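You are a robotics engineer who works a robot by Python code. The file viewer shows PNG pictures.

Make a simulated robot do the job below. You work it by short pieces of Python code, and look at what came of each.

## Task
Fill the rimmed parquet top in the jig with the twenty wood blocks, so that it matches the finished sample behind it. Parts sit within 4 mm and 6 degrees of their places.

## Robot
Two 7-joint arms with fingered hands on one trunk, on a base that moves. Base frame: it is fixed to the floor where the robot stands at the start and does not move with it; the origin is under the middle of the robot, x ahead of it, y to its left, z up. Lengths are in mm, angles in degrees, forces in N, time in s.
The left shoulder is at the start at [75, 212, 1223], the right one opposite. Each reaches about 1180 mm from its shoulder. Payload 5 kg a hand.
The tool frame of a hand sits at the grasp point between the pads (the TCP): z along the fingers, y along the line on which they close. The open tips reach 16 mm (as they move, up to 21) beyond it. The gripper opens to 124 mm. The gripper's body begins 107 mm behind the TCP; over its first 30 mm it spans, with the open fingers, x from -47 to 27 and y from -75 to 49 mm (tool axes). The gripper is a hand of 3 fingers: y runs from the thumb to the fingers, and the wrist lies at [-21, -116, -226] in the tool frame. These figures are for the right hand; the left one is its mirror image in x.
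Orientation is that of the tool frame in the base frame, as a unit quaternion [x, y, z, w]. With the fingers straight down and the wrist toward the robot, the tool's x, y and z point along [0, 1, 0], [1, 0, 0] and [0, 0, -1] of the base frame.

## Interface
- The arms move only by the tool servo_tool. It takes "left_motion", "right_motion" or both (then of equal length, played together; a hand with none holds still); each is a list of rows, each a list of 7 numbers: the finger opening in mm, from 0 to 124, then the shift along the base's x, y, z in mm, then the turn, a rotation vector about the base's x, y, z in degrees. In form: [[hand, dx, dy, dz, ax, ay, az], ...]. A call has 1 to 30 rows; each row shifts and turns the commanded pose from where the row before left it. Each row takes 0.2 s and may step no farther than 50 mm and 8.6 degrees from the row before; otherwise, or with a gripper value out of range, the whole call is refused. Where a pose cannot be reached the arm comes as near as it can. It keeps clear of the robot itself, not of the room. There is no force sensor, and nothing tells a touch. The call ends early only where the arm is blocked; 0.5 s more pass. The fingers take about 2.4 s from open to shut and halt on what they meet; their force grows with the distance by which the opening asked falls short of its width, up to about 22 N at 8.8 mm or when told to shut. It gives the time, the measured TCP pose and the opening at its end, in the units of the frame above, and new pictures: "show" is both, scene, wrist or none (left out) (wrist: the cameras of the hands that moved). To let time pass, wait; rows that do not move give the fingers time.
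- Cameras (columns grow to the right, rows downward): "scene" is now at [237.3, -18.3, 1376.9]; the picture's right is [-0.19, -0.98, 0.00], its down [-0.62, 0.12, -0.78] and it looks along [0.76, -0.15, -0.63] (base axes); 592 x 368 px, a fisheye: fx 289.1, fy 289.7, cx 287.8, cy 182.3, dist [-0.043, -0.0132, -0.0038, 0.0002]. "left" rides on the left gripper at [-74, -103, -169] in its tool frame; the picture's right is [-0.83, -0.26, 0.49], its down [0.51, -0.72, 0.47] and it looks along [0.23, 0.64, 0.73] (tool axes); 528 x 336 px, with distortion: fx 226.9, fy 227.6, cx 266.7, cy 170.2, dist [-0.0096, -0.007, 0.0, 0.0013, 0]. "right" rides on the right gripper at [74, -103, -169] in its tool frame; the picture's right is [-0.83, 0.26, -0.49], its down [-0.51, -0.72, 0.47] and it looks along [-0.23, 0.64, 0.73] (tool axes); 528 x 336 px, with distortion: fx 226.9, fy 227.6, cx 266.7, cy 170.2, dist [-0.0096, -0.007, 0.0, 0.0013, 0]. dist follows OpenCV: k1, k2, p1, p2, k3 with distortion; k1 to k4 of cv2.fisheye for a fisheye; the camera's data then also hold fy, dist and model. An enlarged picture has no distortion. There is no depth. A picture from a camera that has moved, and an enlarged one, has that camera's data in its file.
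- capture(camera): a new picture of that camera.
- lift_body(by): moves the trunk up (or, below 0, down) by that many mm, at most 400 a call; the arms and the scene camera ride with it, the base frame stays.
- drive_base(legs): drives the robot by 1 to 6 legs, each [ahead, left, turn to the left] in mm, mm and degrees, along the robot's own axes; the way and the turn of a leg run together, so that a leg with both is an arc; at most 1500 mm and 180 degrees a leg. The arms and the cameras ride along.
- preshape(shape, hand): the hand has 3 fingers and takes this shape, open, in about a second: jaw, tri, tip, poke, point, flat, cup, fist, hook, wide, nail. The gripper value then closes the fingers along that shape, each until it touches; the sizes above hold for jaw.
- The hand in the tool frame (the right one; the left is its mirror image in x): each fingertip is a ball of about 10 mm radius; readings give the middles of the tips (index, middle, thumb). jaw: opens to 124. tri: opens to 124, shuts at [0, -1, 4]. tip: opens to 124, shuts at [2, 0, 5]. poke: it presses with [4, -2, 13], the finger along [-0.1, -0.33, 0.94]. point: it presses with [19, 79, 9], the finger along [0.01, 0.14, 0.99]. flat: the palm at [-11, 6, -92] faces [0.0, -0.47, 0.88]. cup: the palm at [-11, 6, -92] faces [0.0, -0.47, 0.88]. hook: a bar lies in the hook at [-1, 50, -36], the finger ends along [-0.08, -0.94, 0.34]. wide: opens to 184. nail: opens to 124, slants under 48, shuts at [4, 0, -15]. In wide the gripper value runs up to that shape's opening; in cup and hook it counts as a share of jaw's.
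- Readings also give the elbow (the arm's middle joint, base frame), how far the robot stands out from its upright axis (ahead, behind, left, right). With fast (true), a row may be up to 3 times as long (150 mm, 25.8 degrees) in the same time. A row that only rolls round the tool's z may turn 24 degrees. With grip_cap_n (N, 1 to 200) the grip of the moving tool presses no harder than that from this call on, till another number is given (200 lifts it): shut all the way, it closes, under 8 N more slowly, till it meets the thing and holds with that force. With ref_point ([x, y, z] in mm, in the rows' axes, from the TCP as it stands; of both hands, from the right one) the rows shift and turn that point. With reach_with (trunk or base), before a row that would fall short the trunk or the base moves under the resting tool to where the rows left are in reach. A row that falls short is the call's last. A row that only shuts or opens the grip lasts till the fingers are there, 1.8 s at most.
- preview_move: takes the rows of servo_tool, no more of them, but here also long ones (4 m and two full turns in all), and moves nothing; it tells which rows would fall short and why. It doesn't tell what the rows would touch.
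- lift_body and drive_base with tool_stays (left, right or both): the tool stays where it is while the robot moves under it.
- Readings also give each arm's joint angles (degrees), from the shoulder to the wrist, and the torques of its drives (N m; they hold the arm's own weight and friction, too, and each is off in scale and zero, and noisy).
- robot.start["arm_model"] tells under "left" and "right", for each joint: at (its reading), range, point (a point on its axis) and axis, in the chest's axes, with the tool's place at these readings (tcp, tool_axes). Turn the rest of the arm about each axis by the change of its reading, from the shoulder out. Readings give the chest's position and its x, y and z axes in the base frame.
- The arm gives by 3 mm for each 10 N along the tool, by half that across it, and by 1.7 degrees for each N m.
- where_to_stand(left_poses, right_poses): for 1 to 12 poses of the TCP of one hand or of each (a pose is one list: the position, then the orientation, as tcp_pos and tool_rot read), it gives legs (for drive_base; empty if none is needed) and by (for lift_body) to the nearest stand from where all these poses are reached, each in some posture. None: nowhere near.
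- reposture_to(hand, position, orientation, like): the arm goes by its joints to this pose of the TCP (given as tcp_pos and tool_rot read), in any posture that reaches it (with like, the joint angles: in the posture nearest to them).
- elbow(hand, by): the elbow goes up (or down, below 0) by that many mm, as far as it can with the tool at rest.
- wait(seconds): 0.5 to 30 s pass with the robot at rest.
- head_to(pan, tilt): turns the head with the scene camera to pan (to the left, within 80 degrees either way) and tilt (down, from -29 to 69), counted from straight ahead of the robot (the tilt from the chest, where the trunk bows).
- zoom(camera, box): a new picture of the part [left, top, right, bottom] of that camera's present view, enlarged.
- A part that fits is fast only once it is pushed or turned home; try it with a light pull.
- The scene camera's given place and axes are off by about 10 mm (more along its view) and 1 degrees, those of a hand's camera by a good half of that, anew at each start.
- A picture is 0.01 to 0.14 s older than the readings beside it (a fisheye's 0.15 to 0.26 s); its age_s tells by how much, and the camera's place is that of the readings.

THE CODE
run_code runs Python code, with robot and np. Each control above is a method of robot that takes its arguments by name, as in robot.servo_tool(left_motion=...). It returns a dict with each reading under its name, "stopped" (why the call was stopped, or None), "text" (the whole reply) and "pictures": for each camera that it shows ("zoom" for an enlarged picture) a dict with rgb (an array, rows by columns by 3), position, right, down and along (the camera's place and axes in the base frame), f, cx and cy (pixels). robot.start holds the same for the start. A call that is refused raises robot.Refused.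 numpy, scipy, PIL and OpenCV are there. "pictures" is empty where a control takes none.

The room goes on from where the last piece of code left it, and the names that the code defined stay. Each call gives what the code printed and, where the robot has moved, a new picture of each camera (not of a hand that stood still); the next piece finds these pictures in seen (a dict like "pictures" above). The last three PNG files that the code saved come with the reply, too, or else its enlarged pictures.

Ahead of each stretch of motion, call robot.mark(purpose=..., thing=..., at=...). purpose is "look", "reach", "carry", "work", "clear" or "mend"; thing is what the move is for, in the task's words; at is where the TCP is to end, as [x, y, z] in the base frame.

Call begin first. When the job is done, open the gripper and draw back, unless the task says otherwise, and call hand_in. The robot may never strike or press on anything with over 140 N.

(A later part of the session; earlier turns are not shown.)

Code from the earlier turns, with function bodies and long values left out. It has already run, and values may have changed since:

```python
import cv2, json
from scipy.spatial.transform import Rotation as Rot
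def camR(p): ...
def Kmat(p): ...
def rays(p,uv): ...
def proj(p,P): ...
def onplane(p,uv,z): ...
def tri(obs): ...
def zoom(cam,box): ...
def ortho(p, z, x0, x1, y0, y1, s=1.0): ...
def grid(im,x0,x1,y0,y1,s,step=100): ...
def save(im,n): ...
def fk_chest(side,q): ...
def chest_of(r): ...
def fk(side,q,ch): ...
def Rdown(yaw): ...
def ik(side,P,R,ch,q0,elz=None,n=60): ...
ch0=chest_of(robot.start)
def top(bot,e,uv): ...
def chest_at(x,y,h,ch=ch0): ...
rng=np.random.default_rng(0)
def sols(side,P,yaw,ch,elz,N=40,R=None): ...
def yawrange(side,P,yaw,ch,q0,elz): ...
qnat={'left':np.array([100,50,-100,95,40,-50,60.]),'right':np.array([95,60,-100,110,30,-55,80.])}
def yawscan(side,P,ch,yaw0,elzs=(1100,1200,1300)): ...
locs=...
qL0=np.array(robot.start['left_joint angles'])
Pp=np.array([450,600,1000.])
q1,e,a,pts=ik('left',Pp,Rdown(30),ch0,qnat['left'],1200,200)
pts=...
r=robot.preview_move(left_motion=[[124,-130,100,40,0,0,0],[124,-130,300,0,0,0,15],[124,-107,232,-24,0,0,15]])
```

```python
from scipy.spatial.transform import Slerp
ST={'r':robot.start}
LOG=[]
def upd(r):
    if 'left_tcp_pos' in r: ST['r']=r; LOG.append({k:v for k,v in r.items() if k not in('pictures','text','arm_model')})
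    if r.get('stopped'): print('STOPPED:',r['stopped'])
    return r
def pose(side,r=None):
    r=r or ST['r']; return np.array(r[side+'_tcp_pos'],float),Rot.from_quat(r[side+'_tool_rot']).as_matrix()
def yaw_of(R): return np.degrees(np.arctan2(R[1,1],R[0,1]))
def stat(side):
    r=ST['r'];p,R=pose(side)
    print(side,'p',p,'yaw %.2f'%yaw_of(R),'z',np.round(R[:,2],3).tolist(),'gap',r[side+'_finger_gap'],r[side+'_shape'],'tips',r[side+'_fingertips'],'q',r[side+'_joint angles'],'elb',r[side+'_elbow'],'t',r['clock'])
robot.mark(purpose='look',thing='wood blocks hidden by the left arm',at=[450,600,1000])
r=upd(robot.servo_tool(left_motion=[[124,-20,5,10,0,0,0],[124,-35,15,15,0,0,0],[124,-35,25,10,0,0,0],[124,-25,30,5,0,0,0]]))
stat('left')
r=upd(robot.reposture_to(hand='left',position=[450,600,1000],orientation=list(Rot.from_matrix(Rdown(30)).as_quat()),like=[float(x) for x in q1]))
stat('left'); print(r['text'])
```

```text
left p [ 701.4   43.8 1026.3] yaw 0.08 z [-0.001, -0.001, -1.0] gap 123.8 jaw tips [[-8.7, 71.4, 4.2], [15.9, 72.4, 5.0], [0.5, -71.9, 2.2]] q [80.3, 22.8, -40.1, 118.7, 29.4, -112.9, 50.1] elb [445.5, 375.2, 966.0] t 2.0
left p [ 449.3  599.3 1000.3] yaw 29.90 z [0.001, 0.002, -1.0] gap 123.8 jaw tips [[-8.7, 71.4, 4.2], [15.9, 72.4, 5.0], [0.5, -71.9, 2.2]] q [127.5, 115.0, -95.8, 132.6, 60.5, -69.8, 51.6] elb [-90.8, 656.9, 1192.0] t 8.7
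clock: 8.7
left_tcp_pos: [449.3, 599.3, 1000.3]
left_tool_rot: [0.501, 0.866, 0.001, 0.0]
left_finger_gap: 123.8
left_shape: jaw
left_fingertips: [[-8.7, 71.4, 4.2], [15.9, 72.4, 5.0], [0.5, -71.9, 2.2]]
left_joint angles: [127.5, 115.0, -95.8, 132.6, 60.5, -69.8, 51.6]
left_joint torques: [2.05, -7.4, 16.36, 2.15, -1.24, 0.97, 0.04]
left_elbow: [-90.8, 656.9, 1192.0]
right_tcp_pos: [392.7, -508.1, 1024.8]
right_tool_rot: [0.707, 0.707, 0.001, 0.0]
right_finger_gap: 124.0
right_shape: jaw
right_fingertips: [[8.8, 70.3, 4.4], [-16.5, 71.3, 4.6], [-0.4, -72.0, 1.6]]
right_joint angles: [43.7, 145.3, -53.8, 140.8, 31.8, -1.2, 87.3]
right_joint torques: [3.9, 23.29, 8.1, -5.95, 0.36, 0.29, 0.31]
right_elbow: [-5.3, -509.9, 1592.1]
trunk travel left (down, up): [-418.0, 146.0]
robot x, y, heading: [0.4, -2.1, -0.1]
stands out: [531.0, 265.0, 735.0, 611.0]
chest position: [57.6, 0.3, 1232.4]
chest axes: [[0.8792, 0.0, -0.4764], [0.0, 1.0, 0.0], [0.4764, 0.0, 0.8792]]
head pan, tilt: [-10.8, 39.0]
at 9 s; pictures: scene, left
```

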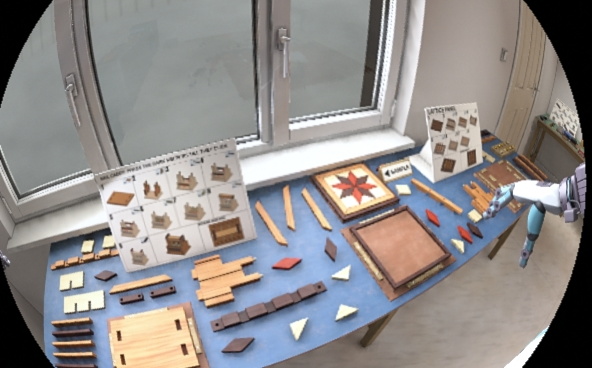

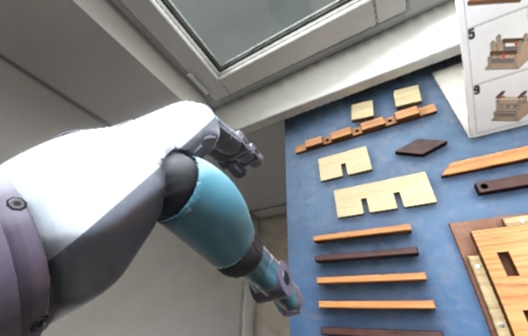

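```python
import time, os, pickle
print(os.cpu_count(), cv2.__version__)
VIEWS=[]   # each: dict(cam, base(picture), tiles, state)
def newview(cam):
    p=robot.capture(camera=cam)['pictures'][cam]
    v=dict(cam=cam,base=p,tiles=[],st={k:x for k,x in ST['r'].items() if k not in('pictures','text','arm_model')},id=len(VIEWS)); VIEWS.append(v); return v
def boxfor(v,pts,minw=None):
    p=v['base']; H,W=p['rgb'].shape[:2]; uv=proj(p,pts)
    lo=uv.min(0);hi=uv.max(0); c=(lo+hi)/2; s=hi-lo
    asp=1.0 if v['cam']=='scene' else W/H
    w=max(s[0],s[1]*asp,minw or W/6.); h=w/asp
    b=[max(0,c[0]-w/2),max(0,c[1]-h/2),min(W,c[0]+w/2),min(H,c[1]+h/2)]
    return b
def zoom_at(v,P,half,keep=True):
    P=np.array(P,float); pts=[P+[a*half,b*half,0] for a in(-1,0,1) for b in(-1,0,1)]
    b=boxfor(v,pts)
    if b[2]-b[0]<12 or b[3]-b[1]<12: return None
    t=zoom(v['cam'],b)
    if keep: v['tiles'].append(t)
    return t
t0=time.time()
v=newview('scene')
for P in[(960,-395),(680,-445),(880,-150),(620,-170),(550,30),(700,300),(780,520),(680,-720),(940,-620),(520,420)]:
    t=zoom_at(v,[*P,725],130); print(P,t['f'],t['rgb'].shape)
v=newview('right')
for P in[(960,-395),(680,-445),(880,-150),(620,-170),(550,30),(580,-350),(600,-560)]:
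    t=zoom_at(v,[*P,725],120); print(P,t and (t['f'],t['rgb'].shape))
v=newview('left')
for P in[(800,520),(650,560),(680,400),(500,560),(500,380)]:
    t=zoom_at(v,[*P,725],90); print(P,t and (t['f'],t['rgb'].shape))
print(time.time()-t0)
```

```text
2 4.12.0
(960, -395) 1573.4 (592, 592, 3)
(680, -445) 1203.8 (592, 592, 3)
(880, -150) 1673.1 (592, 592, 3)
(620, -170) 1167.9 (592, 592, 3)
(550, 30) 1077.8 (592, 592, 3)
(700, 300) 1009.7 (592, 592, 3)
(780, 520) 715.3 (592, 592, 3)
(680, -720) 932.2 (592, 592, 3)
(940, -620) 1345.1 (592, 592, 3)
(520, 420) 579.2 (592, 592, 3)
(960, -395) (978.7, (335, 528, 3))
(680, -445) (687.0, (335, 528, 3))
(880, -150) (880.6, (335, 528, 3))
(620, -170) (596.3, (335, 528, 3))
(550, 30) (547.2, (335, 528, 3))
(580, -350) (573.3, (335, 528, 3))
(600, -560) (620.0, (335, 528, 3))
(800, 520) (974.3, (335, 528, 3))
(650, 560) (912.0, (335, 528, 3))
(680, 400) (764.6, (335, 528, 3))
(500, 560) (643.5, (335, 528, 3))
(500, 380) (503.8, (335, 528, 3))
13.88019061088562
at 9 s; pictures: 052_zoom.png, 053_zoom.png, 054_zoom.png
```

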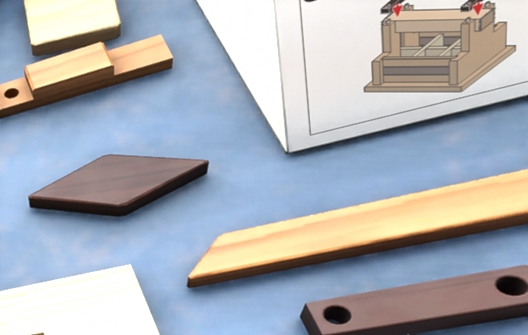

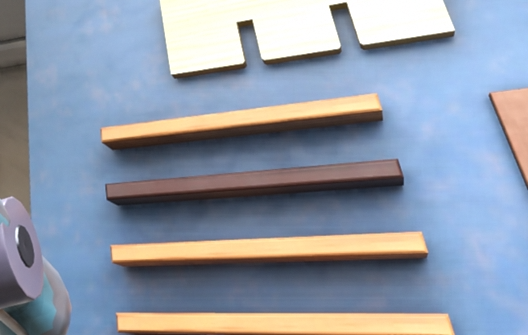

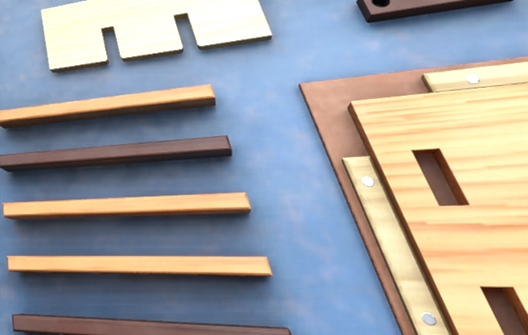

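```python
robot.mark(purpose='reach',thing='wood blocks',at=[532,-730,1025])
r=upd(robot.drive_base(legs=[[96,-252,4]]))
print(r['text'])
```

```text
clock: 11.7
left_tcp_pos: [506.8, 386.9, 1000.0]
left_tool_rot: [0.469, 0.883, 0.0, 0.002]
left_finger_gap: 123.8
left_shape: jaw
left_fingertips: [[-8.7, 71.4, 4.2], [15.9, 72.4, 5.0], [0.5, -71.9, 2.2]]
left_joint angles: [127.5, 115.0, -95.8, 132.5, 60.5, -69.7, 51.5]
left_joint torques: [3.26, -7.11, 16.23, 1.34, -1.06, 1.21, -0.03]
left_elbow: [-37.7, 403.4, 1191.6]
right_tcp_pos: [534.8, -724.2, 1024.8]
right_tool_rot: [0.68, 0.733, 0.001, 0.0]
right_finger_gap: 124.0
right_shape: jaw
right_fingertips: [[8.8, 70.3, 4.4], [-16.5, 71.3, 4.6], [-0.4, -72.0, 1.6]]
right_joint angles: [43.7, 145.3, -53.8, 140.8, 31.8, -1.2, 87.3]
right_joint torques: [5.2, 22.88, 8.17, -5.9, 0.47, 0.06, 0.33]
right_elbow: [141.5, -754.0, 1592.5]
trunk travel left (down, up): [-418.0, 146.0]
robot x, y, heading: [105.0, -243.8, 4.2]
stands out: [531.0, 265.0, 736.0, 609.0]
chest position: [161.2, -241.5, 1232.8]
chest axes: [[0.8769, 0.066, -0.4762], [-0.0756, 0.9971, -0.0009], [0.4747, 0.0368, 0.8794]]
head pan, tilt: [-10.8, 39.0]
at 12 s; pictures: scene, right, left
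```

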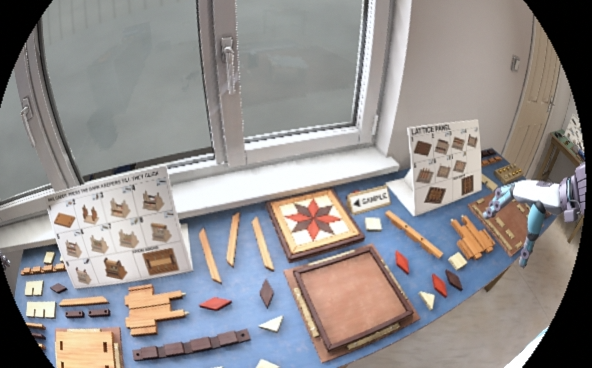

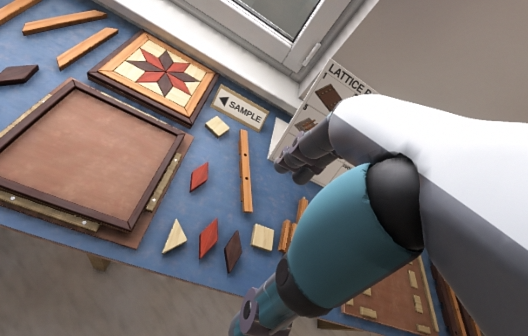

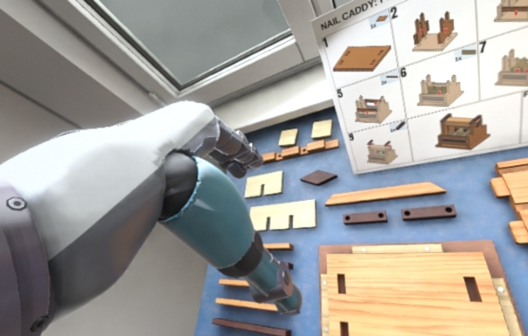

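```python
v=newview('scene')
for P in[(960,-395),(680,-445),(880,-150),(650,-170),(650,60),(700,300),(780,520),(680,-720),(940,-620)]:
    t=zoom_at(v,[*P,725],130)
v=newview('right')
for P in[(960,-395),(680,-445),(760,-350),(600,-520),(780,-560),(650,-720),(930,-600),(880,-200)]:
    t=zoom_at(v,[*P,725],100)
v=newview('left')
for P in[(800,520),(680,460),(680,300),(520,380),(520,220),(650,120)]:
    t=zoom_at(v,[*P,725],90)
robot.mark(purpose='look',thing='wood blocks and parquet top',at=[535,-724,1025])
r=upd(robot.head_to(pan=-4,tilt=58))
v=newview('scene')
for P in[(880,-150),(650,-170),(500,-150),(520,30),(650,60),(700,300),(780,520),(680,-720),(940,-620),(960,-395),(680,-445)]:
    t=zoom_at(v,[*P,725],130)
print(v['base']['position'],v['base']['along'])
```

```text
[ 322.4 -236.4 1347.2] [ 0.5  0.  -0.8]
at 13 s; pictures: scene, 093_zoom.png, 094_zoom.png, 095_zoom.png
```

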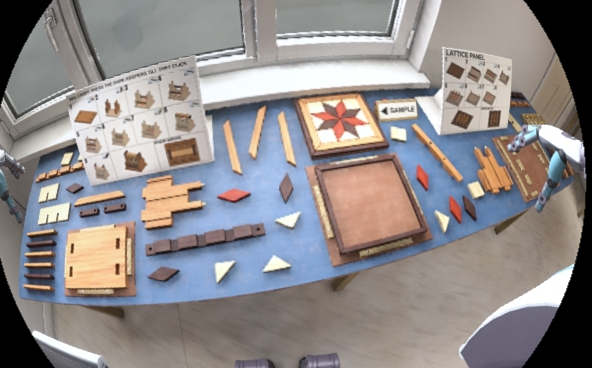

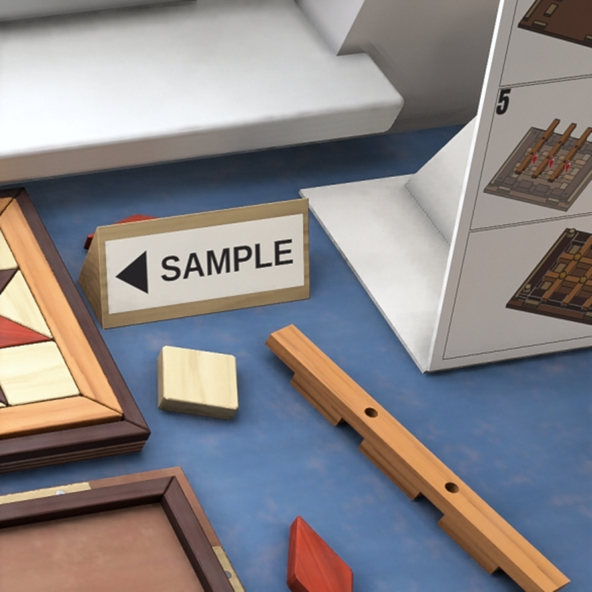

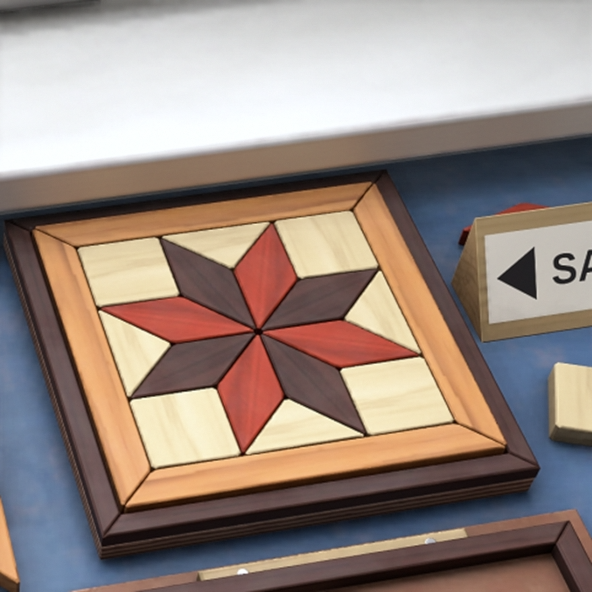

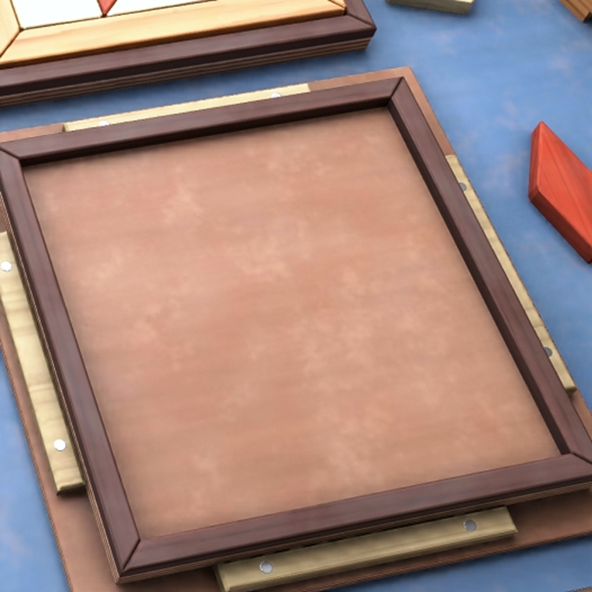

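```python
code=r'''
sift=cv2.SIFT_create(contrastThreshold=0.012,edgeThreshold=8)
clahe=cv2.createCLAHE(2.0,(4,4))
CAL={c:np.zeros(6) for c in('scene','left','right')}   # rotvec(deg), shift(mm) in camera frame
def corr(p,cam,c=None,ex=None):
    c=CAL[cam] if c is None else c
    R=camR(p); q=dict(p)
    pos=p['position']+R.T@c[3:6]; Rn=Rot.from_rotvec(np.radians(c[:3])).as_matrix().T@R
    if ex is not None:
        pos=pos+ex[3:6]; Rn=Rn@Rot.from_rotvec(np.radians(ex[:3])).as_matrix().T
    q['position']=pos;q['right'],q['down'],q['along']=Rn; return q
def cp(v,t): return corr(t,v['cam'],None,v.get('ex'))
def tile_rect(v,t,z,s):
    H,W=t['rgb'].shape[:2]; q=cp(v,t)
    d=rays(q,[(0,0),(W,0),(0,H),(W,H)])
    c0=onplane(q,[(W/2,H/2)],z)[0]
    c=onplane(q,[(0,0),(W,0),(0,H),(W,H)],z); c[d[:,2]>-0.1]=c0
    x0,y0=np.maximum(c.min(0)[:2],c0[:2]-220); x1,y1=np.minimum(c.max(0)[:2],c0[:2]+220)
    x0,y0,x1,y1=[int(a) for a in(x0,y0,x1,y1)]
    im=ortho(q,z,x0,x1,y0,y1,s); q2=dict(q); q2['rgb']=np.full((H,W),255,np.uint8); m=ortho(q2,z,x0,x1,y0,y1,s)
    return im,cv2.erode((m>250).astype(np.uint8),np.ones((15,15))),(x0,x1,y0,y1),q
def feats(v,z=730,s=1.5):
    B=[];D=[];XY=[];TI=[]
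    for ti,t in enumerate(v['tiles']):
        im,m,(x0,x1,y0,y1),q=tile_rect(v,t,z,s)
        g=cv2.GaussianBlur(cv2.cvtColor(im,cv2.COLOR_RGB2GRAY),(0,0),0.8)
        k,d=sift.detectAndCompute(g,m)
        if not k: continue
        uv=np.array([a.pt for a in k]); P=np.c_[x1-(uv[:,1]+.5)/s,y1-(uv[:,0]+.5)/s,np.full(len(uv),z)]
        b=(P-q['position'])@camR(q).T; B.append(b/np.linalg.norm(b,axis=1)[:,None]); D.append(d); XY.append(P); TI+= [ti]*len(uv)
    v['B']=np.vstack(B);v['D']=np.vstack(D);v['XY']=np.vstack(XY);v['TI']=np.array(TI)
'''
exec(code)
for v in VIEWS: feats(v); print(v['id'],v['cam'],len(v['B']))
from scipy.spatial import cKDTree
def match(a,b,gate=45):
    tb=cKDTree(b['XY']); out=[]
    for i,nb in enumerate(tb.query_ball_point(a['XY'],gate)):
        if len(nb)<2: continue
        nb=np.array(nb); d=np.linalg.norm(b['D'][nb]-a['D'][i],axis=1); j=d.argmin()
        far=np.linalg.norm(b['XY'][nb]-b['XY'][nb[j]],axis=1)>2.5
        if d[j]<230 and (not far.any() or d[j]<0.7*d[far].min()): out.append((i,nb[j]))
    return np.array(out).reshape(-1,2)
M={}
for i in range(len(VIEWS)):
    for j in range(i+1,len(VIEWS)):
        m=match(VIEWS[i],VIEWS[j]); M[i,j]=m
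        if len(m): print(i,j,len(m),np.median(VIEWS[j]['XY'][m[:,1]]-VIEWS[i]['XY'][m[:,0]],axis=0))
```

```text
0 scene 5238
1 right 3237
2 left 713
3 scene 4457
4 right 2428
5 left 1532
6 scene 5361
0 1 405 [-18.6  -6.    0. ]
0 2 125 [-9.6  4.7  0. ]
0 3 1414 [-3.7  0.8  0. ]
0 4 363 [-25.    1.8   0. ]
0 5 426 [-13.    2.6   0. ]
0 6 1514 [-14.3   7.    0. ]
1 3 513 [22.4  3.6  0. ]
1 4 369 [-7.8  6.6  0. ]
1 6 516 [13.1  9.1  0. ]
2 3 62 [  8.8 -10.3   0. ]
2 5 105 [ 0.6 -0.7  0. ]
2 6 39 [ 3.2 -2.2  0. ]
3 4 335 [-22.2  -1.9   0. ]
3 5 185 [-9.1  2.9  0. ]
3 6 2047 [-8.6  2.9  0. ]
4 6 427 [9.9 6.9 0. ]
5 6 164 [ 4.1 -0.6  0. ]
at 13 s; pictures: none, as the robot has not moved
```

```python
code=r'''
def tracks(ids):
    par={}
    def f(a):
        while par.setdefault(a,a)!=a: par[a]=par[par[a]]; a=par[a]
        return a
    for (i,j),m in M.items():
        if i in ids and j in ids:
            for a,b in m: par[f((i,int(a)))]=f((j,int(b)))
    G={}
    for a in list(par): G.setdefault(f(a),[]).append(a)
    T=[]
    for g in G.values():
        byv={}
        for vi,k in g: byv.setdefault(vi,[]).append(k)
        ok=all(np.ptp(VIEWS[vi]['XY'][ks],axis=0).max()<1.5 for vi,ks in byv.items())
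        if ok and len(byv)>=2: T.append([(vi,VIEWS[vi]['B'][ks].mean(0)) for vi,ks in byv.items()])
    return T
CAMS=['scene','left','right']
def ba(ids,maxtr=2500,verbose=True,free=None,sp=0.4,sr=0.08):
    T=tracks(set(ids))
    T=[t for t in T if len(t)>2 or any(VIEWS[vi]['cam']!='scene' for vi,_ in t) or rng.random()<0.3]
    if len(T)>maxtr:
        w=np.array([len(t)**2 for t in T],float); T=[T[i] for i in rng.choice(len(T),maxtr,False,w/w.sum())]
    ti=np.array([i for i,t in enumerate(T) for _ in t]); vi=np.array([ids.index(a) for t in T for a,_ in t]); B=np.array([b/np.linalg.norm(b) for t in T for _,b in t])
    n=len(T); nv=len(ids)
    def cams(x):
        Ps=[];Rs=[];exs=[]
        for k,i in enumerate(ids):
            v=VIEWS[i]; c=x[6*CAMS.index(v['cam']):][:6]; ex=x[21+6*k:27+6*k].copy()
            if i<3:
                h=np.radians(x[20]); p=v['base']['position']; ex[2]+=x[20]; ex[3]+=x[18]-h*p[1]; ex[4]+=x[19]+h*p[0]
            q=corr(v['base'],v['cam'],c,ex); Ps.append(q['position']); Rs.append(np.array([q['right'],q['down'],q['along']])); exs.append(ex)
        return np.array(Ps),np.array(Rs),exs
    def geo(x,w):
        Ps,Rs,_=cams(x); d=np.einsum('ni,nij->nj',B,Rs[vi]); o=Ps[vi]
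        Mx=(np.eye(3)-d[:,:,None]*d[:,None,:])*(w*w)[:,None,None]
        A=np.zeros((n,9)); b=np.zeros((n,3)); Mo=np.einsum('nij,nj->ni',Mx,o)
        for k in range(9): A[:,k]=np.bincount(ti,Mx.reshape(-1,9)[:,k],n)
        for k in range(3): b[:,k]=np.bincount(ti,Mo[:,k],n)
        X=np.linalg.solve(A.reshape(n,3,3)+1e-9*np.eye(3),b[:,:,None])[:,:,0]
        e=X[ti]-o; dist=(e*d).sum(1); return e-dist[:,None]*d,X,dist
    sig=np.r_[[.8]*3,[7]*3,[.4]*3,[4]*3,[.4]*3,[4]*3,2.5,2.5,.2,np.tile([sr]*3+[sp]*3,nv)]
    x=np.r_[CAL['scene'],CAL['left'],CAL['right'],CAL.get('st1',np.zeros(3)),np.zeros(6*nv)]
    w=np.ones(len(ti)); 
    for it,sc_ in enumerate([10,5,2,1,.6,.5,.4,.4]):
        e,X,dist=geo(x,np.maximum(w,1e-3)); en=np.linalg.norm(e,axis=1)
        s0=0.15+np.abs(dist)/2500.
        tm=np.zeros(n); np.maximum.at(tm,ti,en/s0*0.4)
        w=(1/(1+(tm/sc_)**2))[ti]/s0*0.5
        w[(X[ti,2]<690)|(X[ti,2]>1000)]*=0.01
        def fun(x): return np.r_[(geo(x,np.maximum(w,1e-3))[0]*w[:,None]).ravel(),x/sig]
        f0=fun(x); J=np.array([(fun(x+1e-3*np.eye(len(x))[k])-f0)/1e-3 for k in range(len(x))]).T
        H=J.T@J; x=x-np.linalg.solve(H,J.T@f0)
    sd=np.sqrt(np.diag(np.linalg.inv(H)))
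    e,X,dist=geo(x,np.maximum(w,1e-3)); en=np.linalg.norm(e,axis=1)
    for k,c in enumerate(CAMS): CAL[c]=x[6*k:6*k+6].copy()
    CAL['st1']=x[18:21].copy()
    for k,ex in enumerate(cams(x)[2]): VIEWS[ids[k]]['ex']=ex
    if verbose:
        with np.printoptions(precision=2):
            for k,c in enumerate(CAMS): print(c,CAL[c],'sd',sd[6*k:6*k+6])
            print('st1',x[18:21],'tracks',n,'median err',np.median(en))
            for k,i in enumerate(ids): print(i,VIEWS[i]['cam'],x[21+6*k:27+6*k],(vi==k).sum(),round(np.median(en[vi==k]),2) if (vi==k).any() else '')
    tm=np.zeros(n); np.maximum.at(tm,ti,en); cnt=np.bincount(ti)
    return X,tm,cnt
'''
exec(code)
t0=time.time();X,tm,cnt=ba(list(range(7)));print(time.time()-t0)
g=(tm<0.4)&(cnt>=3)
def zs_in(x0,x1,y0,y1):
    s=g&(X[:,0]>x0)&(X[:,0]<x1)&(X[:,1]>y0)&(X[:,1]<y1); return s.sum(),np.percentile(X[s,2],[10,25,50,75,90]) if s.any() else None
print('sample',zs_in(870,1020,-470,-320)); print('tray',zs_in(600,740,-520,-380)); print('mat',zs_in(600,900,-250,-30)); print('mat r',zs_in(600,900,-780,-600)); print('left',zs_in(500,800,300,600))
```

```text
scene [ -0.43   1.32   0.42  -8.27   4.2  -22.59] sd [0.2  0.16 0.17 2.7  1.49 1.8 ]
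left [-0.28  0.13 -0.08  0.47 -0.86 -7.83] sd [0.25 0.18 0.17 2.99 2.56 2.91]
right [-0.05 -0.34  0.33 -2.08 -4.27 14.75] sd [0.22 0.18 0.18 2.55 2.59 2.53]
st1 [ 0.83 -0.42  0.03] tracks 1612 median err 0.18869159149085382
0 scene [-0.04  0.04  0.02 -0.14  0.14 -0.08] 1030 0.2
1 right [-0.04 -0.   -0.05  0.11 -0.16 -0.16] 436 0.22
2 left [-0.01  0.01  0.03  0.05  0.01 -0.09] 108 0.21
3 scene [-0.01  0.05  0.02  0.04 -0.84 -0.05] 1124 0.21
4 right [ 0.06  0.01  0.05 -0.    0.17  0.07] 326 0.14
5 left [ 0.   -0.   -0.02 -0.07 -0.06  0.15] 325 0.15
6 scene [ 0.04 -0.07 -0.07  0.01  0.75  0.17] 1120 0.18
1.6038806438446045
sample (np.int64(38), array([743.5, 743.6, 743.8, 744.1, 744.6]))
tray (np.int64(19), array([738.4, 738.5, 738.8, 739.2, 739.6]))
mat (np.int64(10), array([721.1, 723.9, 732. , 733.1, 733.7]))
mat r (np.int64(25), array([720.5, 721.9, 727.7, 733.2, 737.2]))
left (np.int64(97), array([728.6, 733.9, 748.4, 771.6, 803.2]))
at 13 s; pictures: none, as the robot has not moved
```

```python
code=code.replace("def geo(x,w):\n        Ps,Rs,_=cams(x); d=np.einsum('ni,nij->nj',B,Rs[vi])","ci=np.array([CAMS.index(VIEWS[i]['cam']) for i in ids])[vi]\n    def geo(x,w):\n        Ps,Rs,_=cams(x); B2=B.copy(); B2[:,2]*=1+x[-3:][ci]/100; B2/=np.linalg.norm(B2,axis=1)[:,None]; d=np.einsum('ni,nij->nj',B2,Rs[vi])")
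code=code.replace("np.tile([sr]*3+[sp]*3,nv)]","np.tile([sr]*3+[sp]*3,nv),[sf]*3]").replace("np.zeros(6*nv)]","np.zeros(6*nv+3)]").replace("sp=0.4,sr=0.08","sp=0.4,sr=0.08,sf=1.0").replace("print('st1',","print('f%',x[-3:],sd[-3:]); print('st1',").replace("[7]*3,[.4]*3,[4]*3,[.4]*3,[4]*3","[7,7,15],[.5]*3,[4,4,9],[.5]*3,[4,4,9]")
BACODE=code
exec(code)
X,tm,cnt=ba(list(range(7)))
g=(tm<0.4)&(cnt>=3)
print('sample',zs_in(870,1020,-470,-320)); print('tray',zs_in(600,740,-520,-380))
for cam in('right','left'):
    v=VIEWS[4 if cam=='right' else 5]
    p,R=pose(cam); tips=p+np.array(ST['r'][cam+'_fingertips'])@R.T
    im=cv2.resize(v['base']['rgb'],None,fx=2,fy=2,interpolation=cv2.INTER_CUBIC)
    for q,col in((v['base'],(255,0,0)),(cp(v,v['base']),(0,255,0))):
        for T in tips:
            u=proj(q,T)[0]; rad=10*q['f']/((T-q['position'])@camR(q)[2]); cv2.circle(im,(int(u[0]*2+.5),int(u[1]*2+.5)),int(rad*2),col,1)
    save(im[160:,300:760],cam+'_tips.png')
```

```text
scene [ -0.32   1.08   0.4   -4.54   4.95 -22.01] sd [0.23 0.17 0.18 2.91 1.55 2.37]
left [-0.29  0.   -0.21  1.99 -0.5  -8.39] sd [0.28 0.2  0.19 3.18 2.65 4.52]
right [ 0.25 -0.45  0.31 -0.54 -2.57 16.97] sd [0.25 0.21 0.2  2.68 2.7  3.85]
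f% [ 0.13 -0.44  0.37] [0.19 0.59 0.43]
st1 [ 0.23 -0.54  0.01] tracks 1616 median err 0.18705211809991418
0 scene [-0.02  0.04  0.01 -0.11  0.15 -0.03] 1040 0.2
1 right [-0.05 -0.02 -0.04  0.07 -0.18 -0.07] 436 0.2
2 left [-0.01  0.    0.03  0.05  0.01 -0.07] 108 0.19
3 scene [ 0.02  0.06  0.    0.1  -0.81 -0.15] 1120 0.2
4 right [ 0.06  0.02  0.04 -0.05  0.18  0.05] 326 0.14
5 left [ 0.01 -0.   -0.02 -0.05 -0.04  0.07] 325 0.15
6 scene [-0.   -0.09 -0.03 -0.01  0.68  0.19] 1122 0.18
sample (np.int64(36), array([742.8, 743. , 743.2, 743.5, 744. ]))
tray (np.int64(19), array([737.2, 737.3, 737.6, 738. , 738.3]))
at 13 s; pictures: right_tips.png, left_tips.png
```

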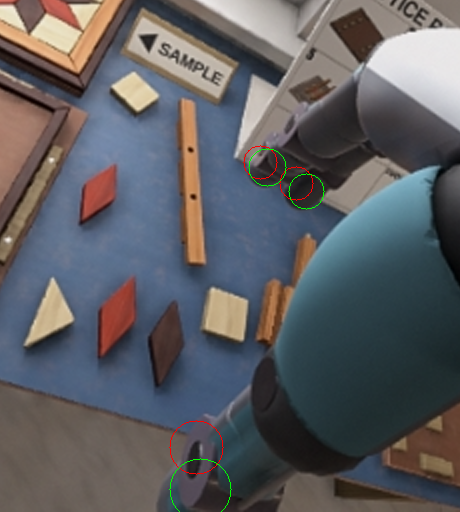

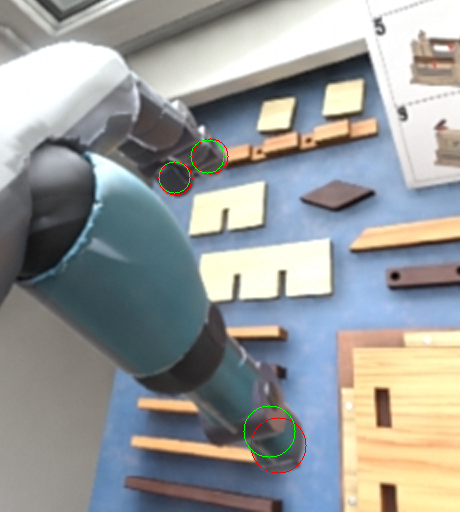

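```python
BACODE=BACODE.replace("sf=1.0","sf=0.001").replace("[4,4,9]","[4,4,14]").replace("[7,7,15]","[7,7,25]"); exec(BACODE)
X,tm,cnt=ba(list(range(7)),verbose=False)
g=(tm<0.4)&(cnt>=3)
print({k:np.round(c,2).tolist() for k,c in CAL.items()})
print('sample',zs_in(870,1020,-470,-320)); print('tray',zs_in(600,740,-520,-380))
def mosaic(v,z,x0,x1,y0,y1,s,tiles=None):
    out=ortho(cp(v,v['base']),z,x0,x1,y0,y1,s)
    for t in sorted(tiles if tiles is not None else v['tiles'],key=lambda t:t['f']):
        q=cp(v,t); im=ortho(q,z,x0,x1,y0,y1,s); q2=dict(q); q2['rgb']=np.full(t['rgb'].shape[:2],255,np.uint8); m=ortho(q2,z,x0,x1,y0,y1,s)>250
        m=cv2.erode(m.astype(np.uint8),np.ones((5,5)))>0
        out[m]=im[m]
    return out
v=VIEWS[6]
save(grid(mosaic(v,732,380,1100,-900,650,0.9),380,1100,-900,650,0.9),'o1.png')
for P in[(880,-330),(880,-450),(990,-330),(990,-450),(935,-390)]: zoom_at(v,[*P,743],40)
zsamp=np.median(X[g&(X[:,0]>870)&(X[:,0]<1020)&(X[:,1]>-470)&(X[:,1]<-320),2])
save(mosaic(v,zsamp,780,1080,-540,-240,3.5),'o2.png')
```

```text
{'scene': [-0.34, 1.02, 0.42, -4.17, 4.71, -21.16], 'left': [-0.28, -0.1, -0.21, 2.18, -0.38, -10.57], 'right': [0.26, -0.54, 0.32, -0.03, -2.46, 19.28], 'st1': [0.17, -0.54, 0.0]}
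sample (np.int64(40), array([742.5, 742.7, 742.9, 743.3, 743.6]))
tray (np.int64(20), array([736.4, 736.7, 736.8, 737.2, 737.6]))
at 13 s; pictures: o1.png, o2.png
```

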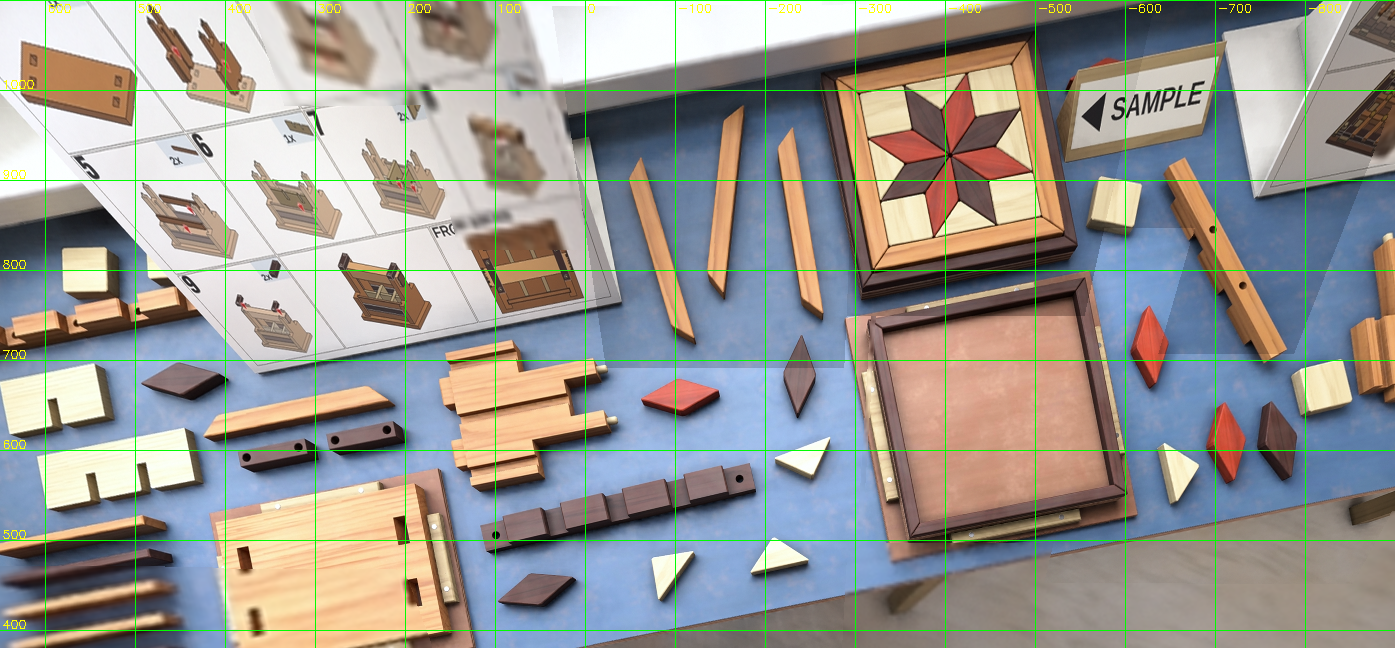

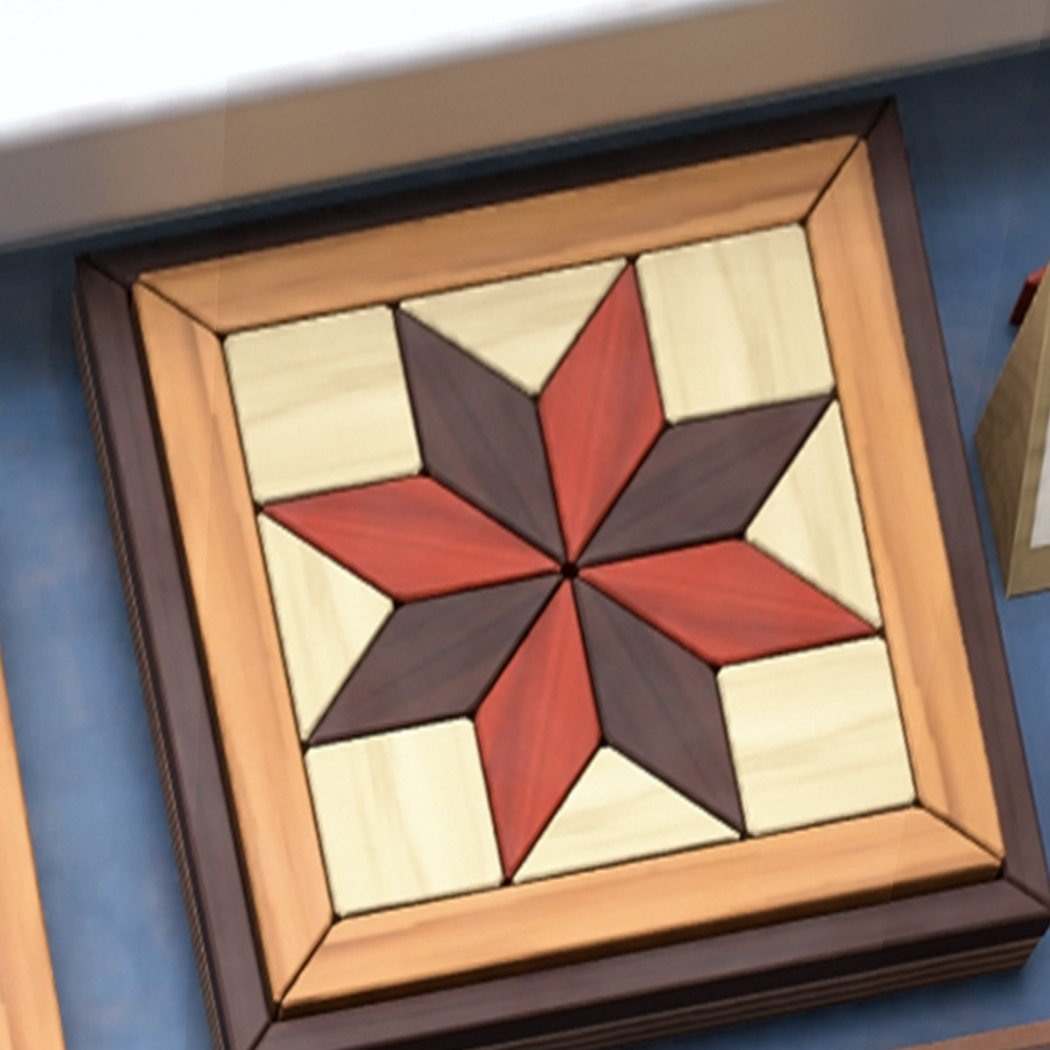

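```python
chN=chest_of(ST['r'])
qR0=np.array(ST['r']['right_joint angles'])
PA=np.array([700,-470,900.])
q1,e,a,pts=ik('right',PA,Rdown(50),chN,qnat['right'],1200,200); print(q1,e,a,pts[3])
for t in np.linspace(0,1,6):
    p,R,pts,_=fk('right',qR0+(q1-qR0)*t,chN); print(round(t,2),p,R[:,2]*10,pts[3])
robot.mark(purpose='reach',thing='border strip beside the sample',at=[852,-236,735])
r=upd(robot.reposture_to(hand='right',position=PA.tolist(),orientation=list(Rot.from_matrix(Rdown(50)).as_quat()),like=[float(x) for x in q1]))
stat('right')
```

```text
[109.4  78.7 -93.9 127.6  77.3 -44.2   5.7] 4.518756485632628e-05 1.0515602699651724e-06 [ 357.6 -904.  1200.1]
0.0 [ 536.  -724.3 1024.8] [  0.   0. -10.] [ 139.8 -754.2 1591.9]
0.2 [ 564.  -741.2  988.4] [ 1.1  0.4 -9.9] [  98.6 -838.2 1491.5]
0.4 [ 599.  -716.2  940.2] [ 1.2  0.9 -9.9] [ 105.9 -897.  1380.4]
0.6 [ 640.2 -650.8  901.8] [ 0.8  1.2 -9.9] [ 160.5 -927.6 1282.4]
0.8 [ 677.1 -561.1  888.1] [ 0.2  1.  -9.9] [ 250.8 -929.5 1217.9]
1.0 [ 700. -470.  900.] [ -0.  -0. -10.] [ 357.6 -904.  1200.1]
right p [ 701.4 -471.   900.3] yaw 50.12 z [-0.003, -0.003, -1.0] gap 124.0 jaw tips [[8.8, 70.3, 4.4], [-16.5, 71.3, 4.6], [-0.4, -72.0, 1.6]] q [108.9, 78.4, -93.8, 127.3, 77.2, -44.1, 5.5] elb [359.2, -906.4, 1205.1] t 17.3
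at 17 s; pictures: scene, right
```

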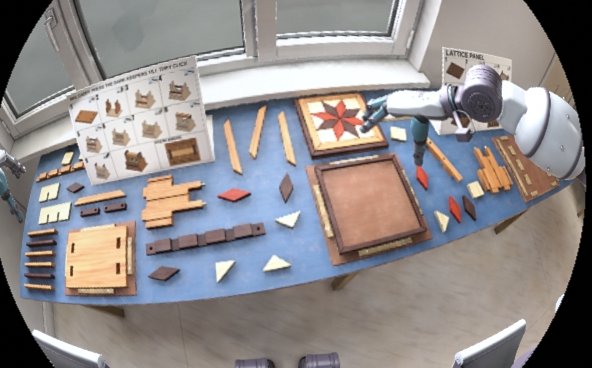

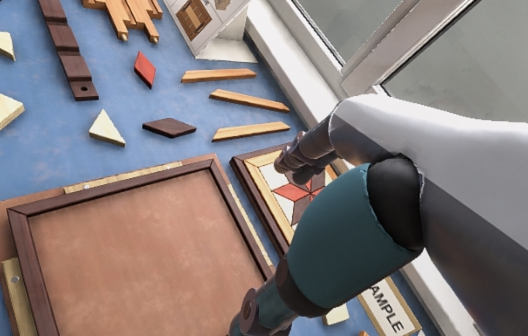

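```python
def addview(cam,pts,half,z=730,dofe=True):
    v=newview(cam)
    for P in pts: zoom_at(v,[P[0],P[1],z],half)
    if dofe and v['tiles']:
        feats(v)
        for u in VIEWS[:-1]:
            if 'B' in u: M[u['id'],v['id']]=match(u,v,25)
    return v
v=addview('right',[(560,-400),(560,-510),(660,-380),(660,-500),(750,-370),(740,-470),(680,-230),(590,-240),(850,-230),(850,-130),(860,-330),(660,-100),(500,-200)],60)
def rows_for(side,wps,vmax=40.,wmax=7.5,ease=True,start=None):
    """wps: list of (pos,R or yaw,gap). Smooth path from the present pose; returns rows."""
    p0,R0=start or pose(side); g0=GAP[side]
    Ps=[p0];Rs=[R0];Gs=[g0];Ys=[yaw_near(side,R0)]
    for p,y,g in wps: Ps.append(np.array(p,float)); Ys.append(y); Gs.append(g)
    Ps=np.array(Ps);Ys=np.array(Ys,float);Gs=np.array(Gs,float)
    seg=np.maximum(np.linalg.norm(np.diff(Ps,axis=0),axis=1)/vmax,np.abs(np.diff(Ys))/wmax)+1e-6
    s=np.r_[0,np.cumsum(seg)]; L=s[-1]
    # eased step lengths
    n=max(1,int(np.ceil(L)))
    while True:
        w=np.minimum(1,np.minimum((np.arange(n)+1)*0.45,(n-np.arange(n))*0.3)) if ease else np.ones(n)
        if w.sum()>=L: break
        n+=1
    ss=np.r_[0,np.cumsum(w)]/w.sum()*L
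    # round the corners by a short moving average
    def at(x):
        h=np.minimum(np.minimum(x,L-x),0.6); o=[]
        for k in np.linspace(-1,1,7):
            xx=x+k*h; o.append(np.c_[[np.interp(xx,s,c) for c in(*Ps.T,Ys,Gs)]].T)
        return np.mean(o,axis=0)
    A=at(ss); tilt0=Rot.from_matrix(R0@Rdown(Ys[0]).T).as_rotvec()*LEVEL
    rows=[];Rp=None
    for k in range(n+1):
        Rk=Rot.from_rotvec(tilt0*(1-ss[k]/L))*Rot.from_euler('z',A[k,3],degrees=True)
        if k: rows.append([float(np.clip(A[k,4],0,124)),*(A[k,:3]-A[k-1,:3]),*np.degrees((Rk*Rp.inv()).as_rotvec())])
        Rp=Rk
    return [[float(x) for x in r] for r in rows]
LEVEL=1.0
GAP={'left':124.,'right':124.}
YAW={'left':34.,'right':50.}
def yaw_near(side,R):
    y=yaw_of(R); return y+360*np.round((YAW[side]-y)/360)
def play(side,rows,check=True,**kw):
    if check:
        pv=robot.preview_move(**{side+'_motion':rows[:30]})
        if 'every row is in reach' not in pv['text']: print(pv['text']); raise RuntimeError('short')
    for i in range(0,len(rows),30):
        r=upd(robot.servo_tool(**{side+'_motion':rows[i:i+30]},**kw))
        if r.get('stopped') or any('short' in k for k in r): print(r['text']); raise RuntimeError('stopped')
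    GAP[side]=rows[-1][0]; YAW[side]+=sum(x[6] for x in rows); YAW[side]=yaw_near(side,pose(side)[1])
    return r
def go(side,wps,**kw):
    a={k:kw.pop(k) for k in('vmax','wmax','ease') if k in kw}
    return play(side,rows_for(side,wps,**a),**kw)
rows=rows_for('right',[([851,-237,790],99.5,44)]); print(np.array(rows))
play('right',rows); stat('right')
```

```text
[[119.6   8.3  12.9  -6.1   0.   -0.    2.7]
 [110.7  16.5  25.8 -12.2   0.   -0.    5.5]
 [100.9  18.4  28.7 -13.5   0.   -0.    6.1]
 [ 91.1  18.4  28.7 -13.5   0.   -0.    6.1]
 [ 81.3  18.4  28.7 -13.5   0.   -0.    6.1]
 [ 71.5  18.4  28.7 -13.5   0.   -0.    6.1]
 [ 61.7  18.4  28.7 -13.5   0.   -0.    6.1]
 [ 52.8  16.5  25.8 -12.2   0.   -0.    5.5]
 [ 46.9  11.   17.2  -8.1   0.   -0.    3.6]
 [ 44.    5.5   8.6  -4.1   0.   -0.    1.8]]
right p [ 853.5 -236.7  789.5] yaw 99.52 z [-0.003, 0.008, -1.0] gap 45.8 jaw tips [[8.5, 30.7, 4.8], [-14.9, 31.2, 5.6], [0.8, -34.8, 4.7]] q [102.8, 35.7, -91.4, 83.2, 111.0, -55.0, -59.7] elb [607.8, -670.3, 1113.5] t 19.7
at 20 s; pictures: scene, right, 115_zoom.png, 116_zoom.png, 117_zoom.png
```

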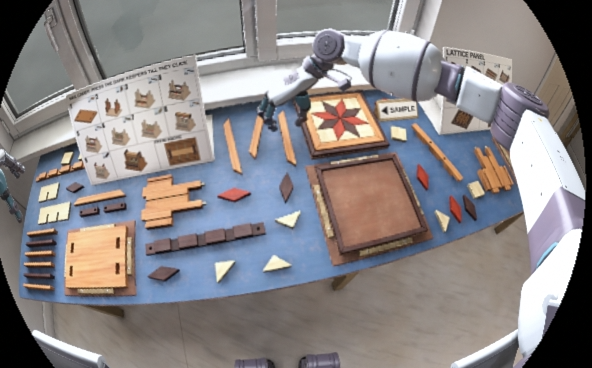

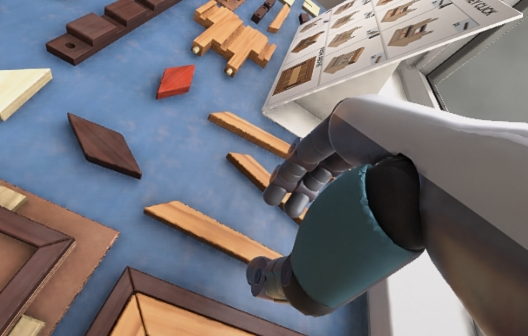

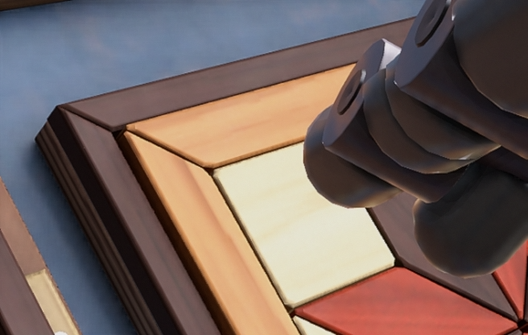

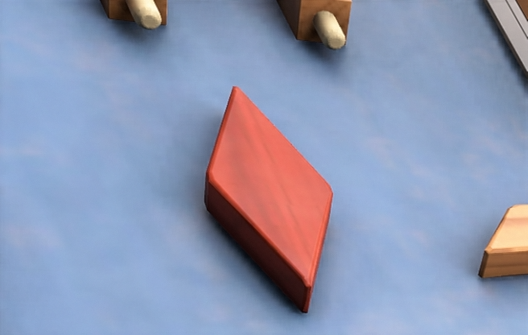

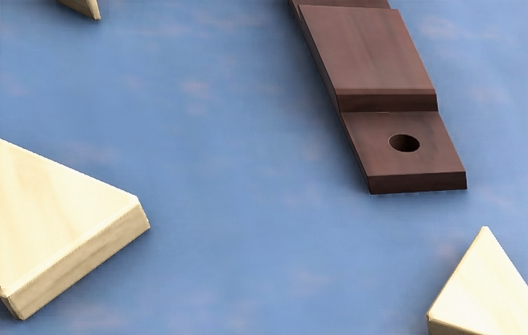

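```python
v=addview('right',[(770,-250),(830,-240),(680,-240),(740,-310),(790,-310),(700,-330),(590,-240),(770,-130),(660,-100),(720,-200),(560,-130),(700,30)],42)
X,tm,cnt=ba(list(range(len(VIEWS))))
g=(tm<0.4)&(cnt>=3)
print('sample',zs_in(870,1020,-470,-320)); print('tray',zs_in(600,740,-520,-380)); print('mat',zs_in(600,900,-250,-30))
def tips_world(side,r=None):
    r=r or ST['r']; p,R=pose(side,r); return p+np.array(r[side+'_fingertips'])@R.T
def draw_tips(im,q,side,k=1):
    for T in tips_world(side):
        d=T-q['position']; D=np.linalg.norm(d); d=d/D; a=np.cross(d,[0,0,1]);a/=np.linalg.norm(a);b=np.cross(d,a)
        C=[T+10*(np.cos(t)*a+np.sin(t)*b) for t in np.linspace(0,2*np.pi,40)]
        cv2.polylines(im,[np.round(((proj(q,C)+.5)*k-.5)*16).astype(np.int32)],True,(0,255,0),1,cv2.LINE_AA,4)
t=zoom('right',[200,150,380,320]); im=cv2.resize(t['rgb'],None,fx=2,fy=2,interpolation=cv2.INTER_CUBIC); draw_tips(im,cp(v,t),'right',2); save(im,'o1.png')
vs=newview('scene'); vs['ex']=VIEWS[6]['ex']; t=zoom_at(vs,[853,-237,795],55); im=cv2.resize(t['rgb'],None,fx=1.5,fy=1.5,interpolation=cv2.INTER_CUBIC); draw_tips(im,cp(vs,t),'right',1.5); save(im,'o2.png')
print(vs['base']['position'],VIEWS[6]['base']['position'])
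```

```text
scene [ -0.28   1.02   0.4   -5.94   4.34 -21.29] sd [0.13 0.14 0.14 1.33 1.37 1.69]
left [-0.24 -0.13 -0.26 -0.   -0.89 -8.27] sd [0.2  0.17 0.16 1.91 2.07 2.41]
right [ 0.33 -0.47  0.31 -0.52 -3.34 19.98] sd [0.14 0.14 0.15 1.34 1.68 2.06]
f% [ 0. -0.  0.] [0. 0. 0.]
st1 [-0.31  0.03  0.02] tracks 1689 median err 0.194129467062477
0 scene [-0.    0.04  0.01 -0.14  0.17 -0.07] 1056 0.21
1 right [-0.06 -0.   -0.04  0.08 -0.2  -0.14] 450 0.23
2 left [-0.01  0.    0.03  0.05  0.03 -0.07] 108 0.19
3 scene [ 0.02  0.05  0.    0.09 -0.83 -0.13] 1131 0.21
4 right [ 0.05  0.02  0.04 -0.06  0.14  0.07] 342 0.14
5 left [ 0.   -0.   -0.02 -0.05 -0.03  0.08] 325 0.15
6 scene [-0.02 -0.09 -0.02  0.04  0.7   0.2 ] 1128 0.18
7 right [ 0.02  0.02  0.01 -0.02  0.09 -0.03] 111 0.19
8 right [ 0.01  0.01 -0.01  0.01 -0.05  0.1 ] 40 0.3
sample (np.int64(37), array([741.6, 741.8, 741.9, 742.1, 742.5]))
tray (np.int64(19), array([735.4, 735.5, 735.7, 735.8, 736.4]))
mat (np.int64(9), array([718.5, 719.2, 729.9, 730.6, 731.5]))
[ 322.4 -236.4 1347.5] [ 322.4 -236.4 1347.2]
at 20 s; pictures: o1.png, o2.png
```

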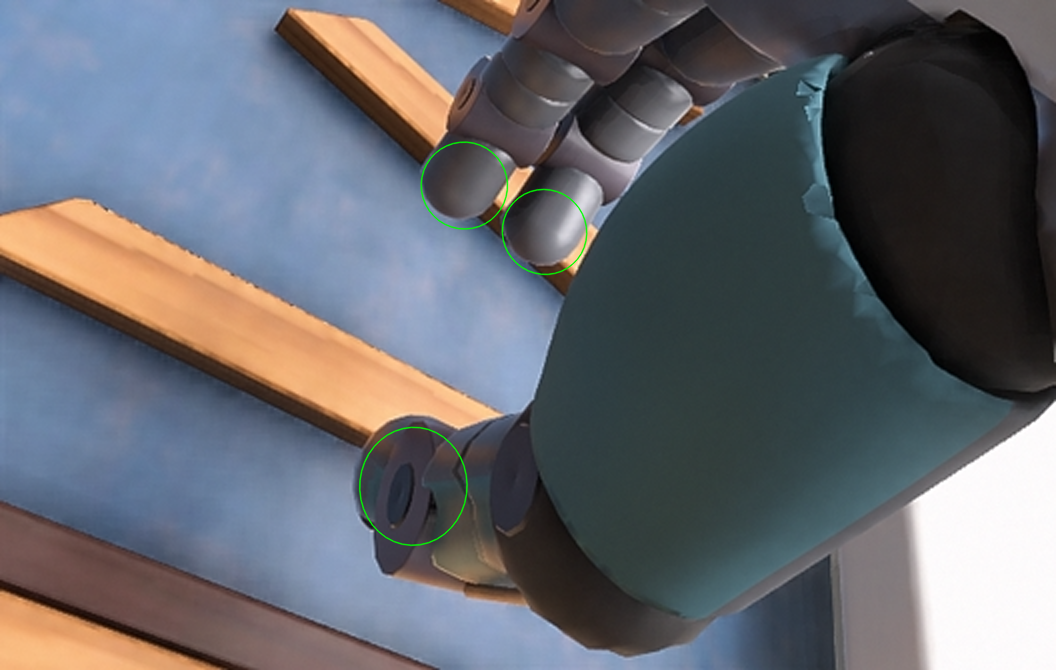

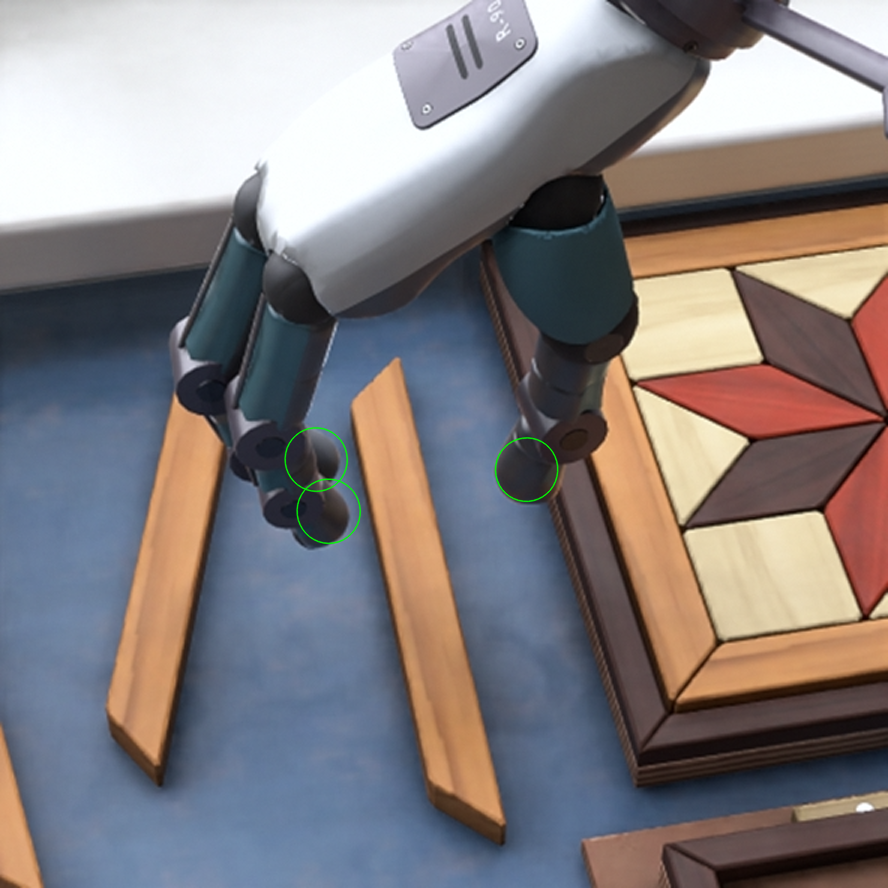

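```python
v=VIEWS[8]
t=zoom('right',[135,190,223,246])
t=zoom('right',[70,120,158,186])
t=zoom('right',[20,215,160,336])
```

```text
at 20 s; pictures: 137_zoom.png, 138_zoom.png, 139_zoom.png
```

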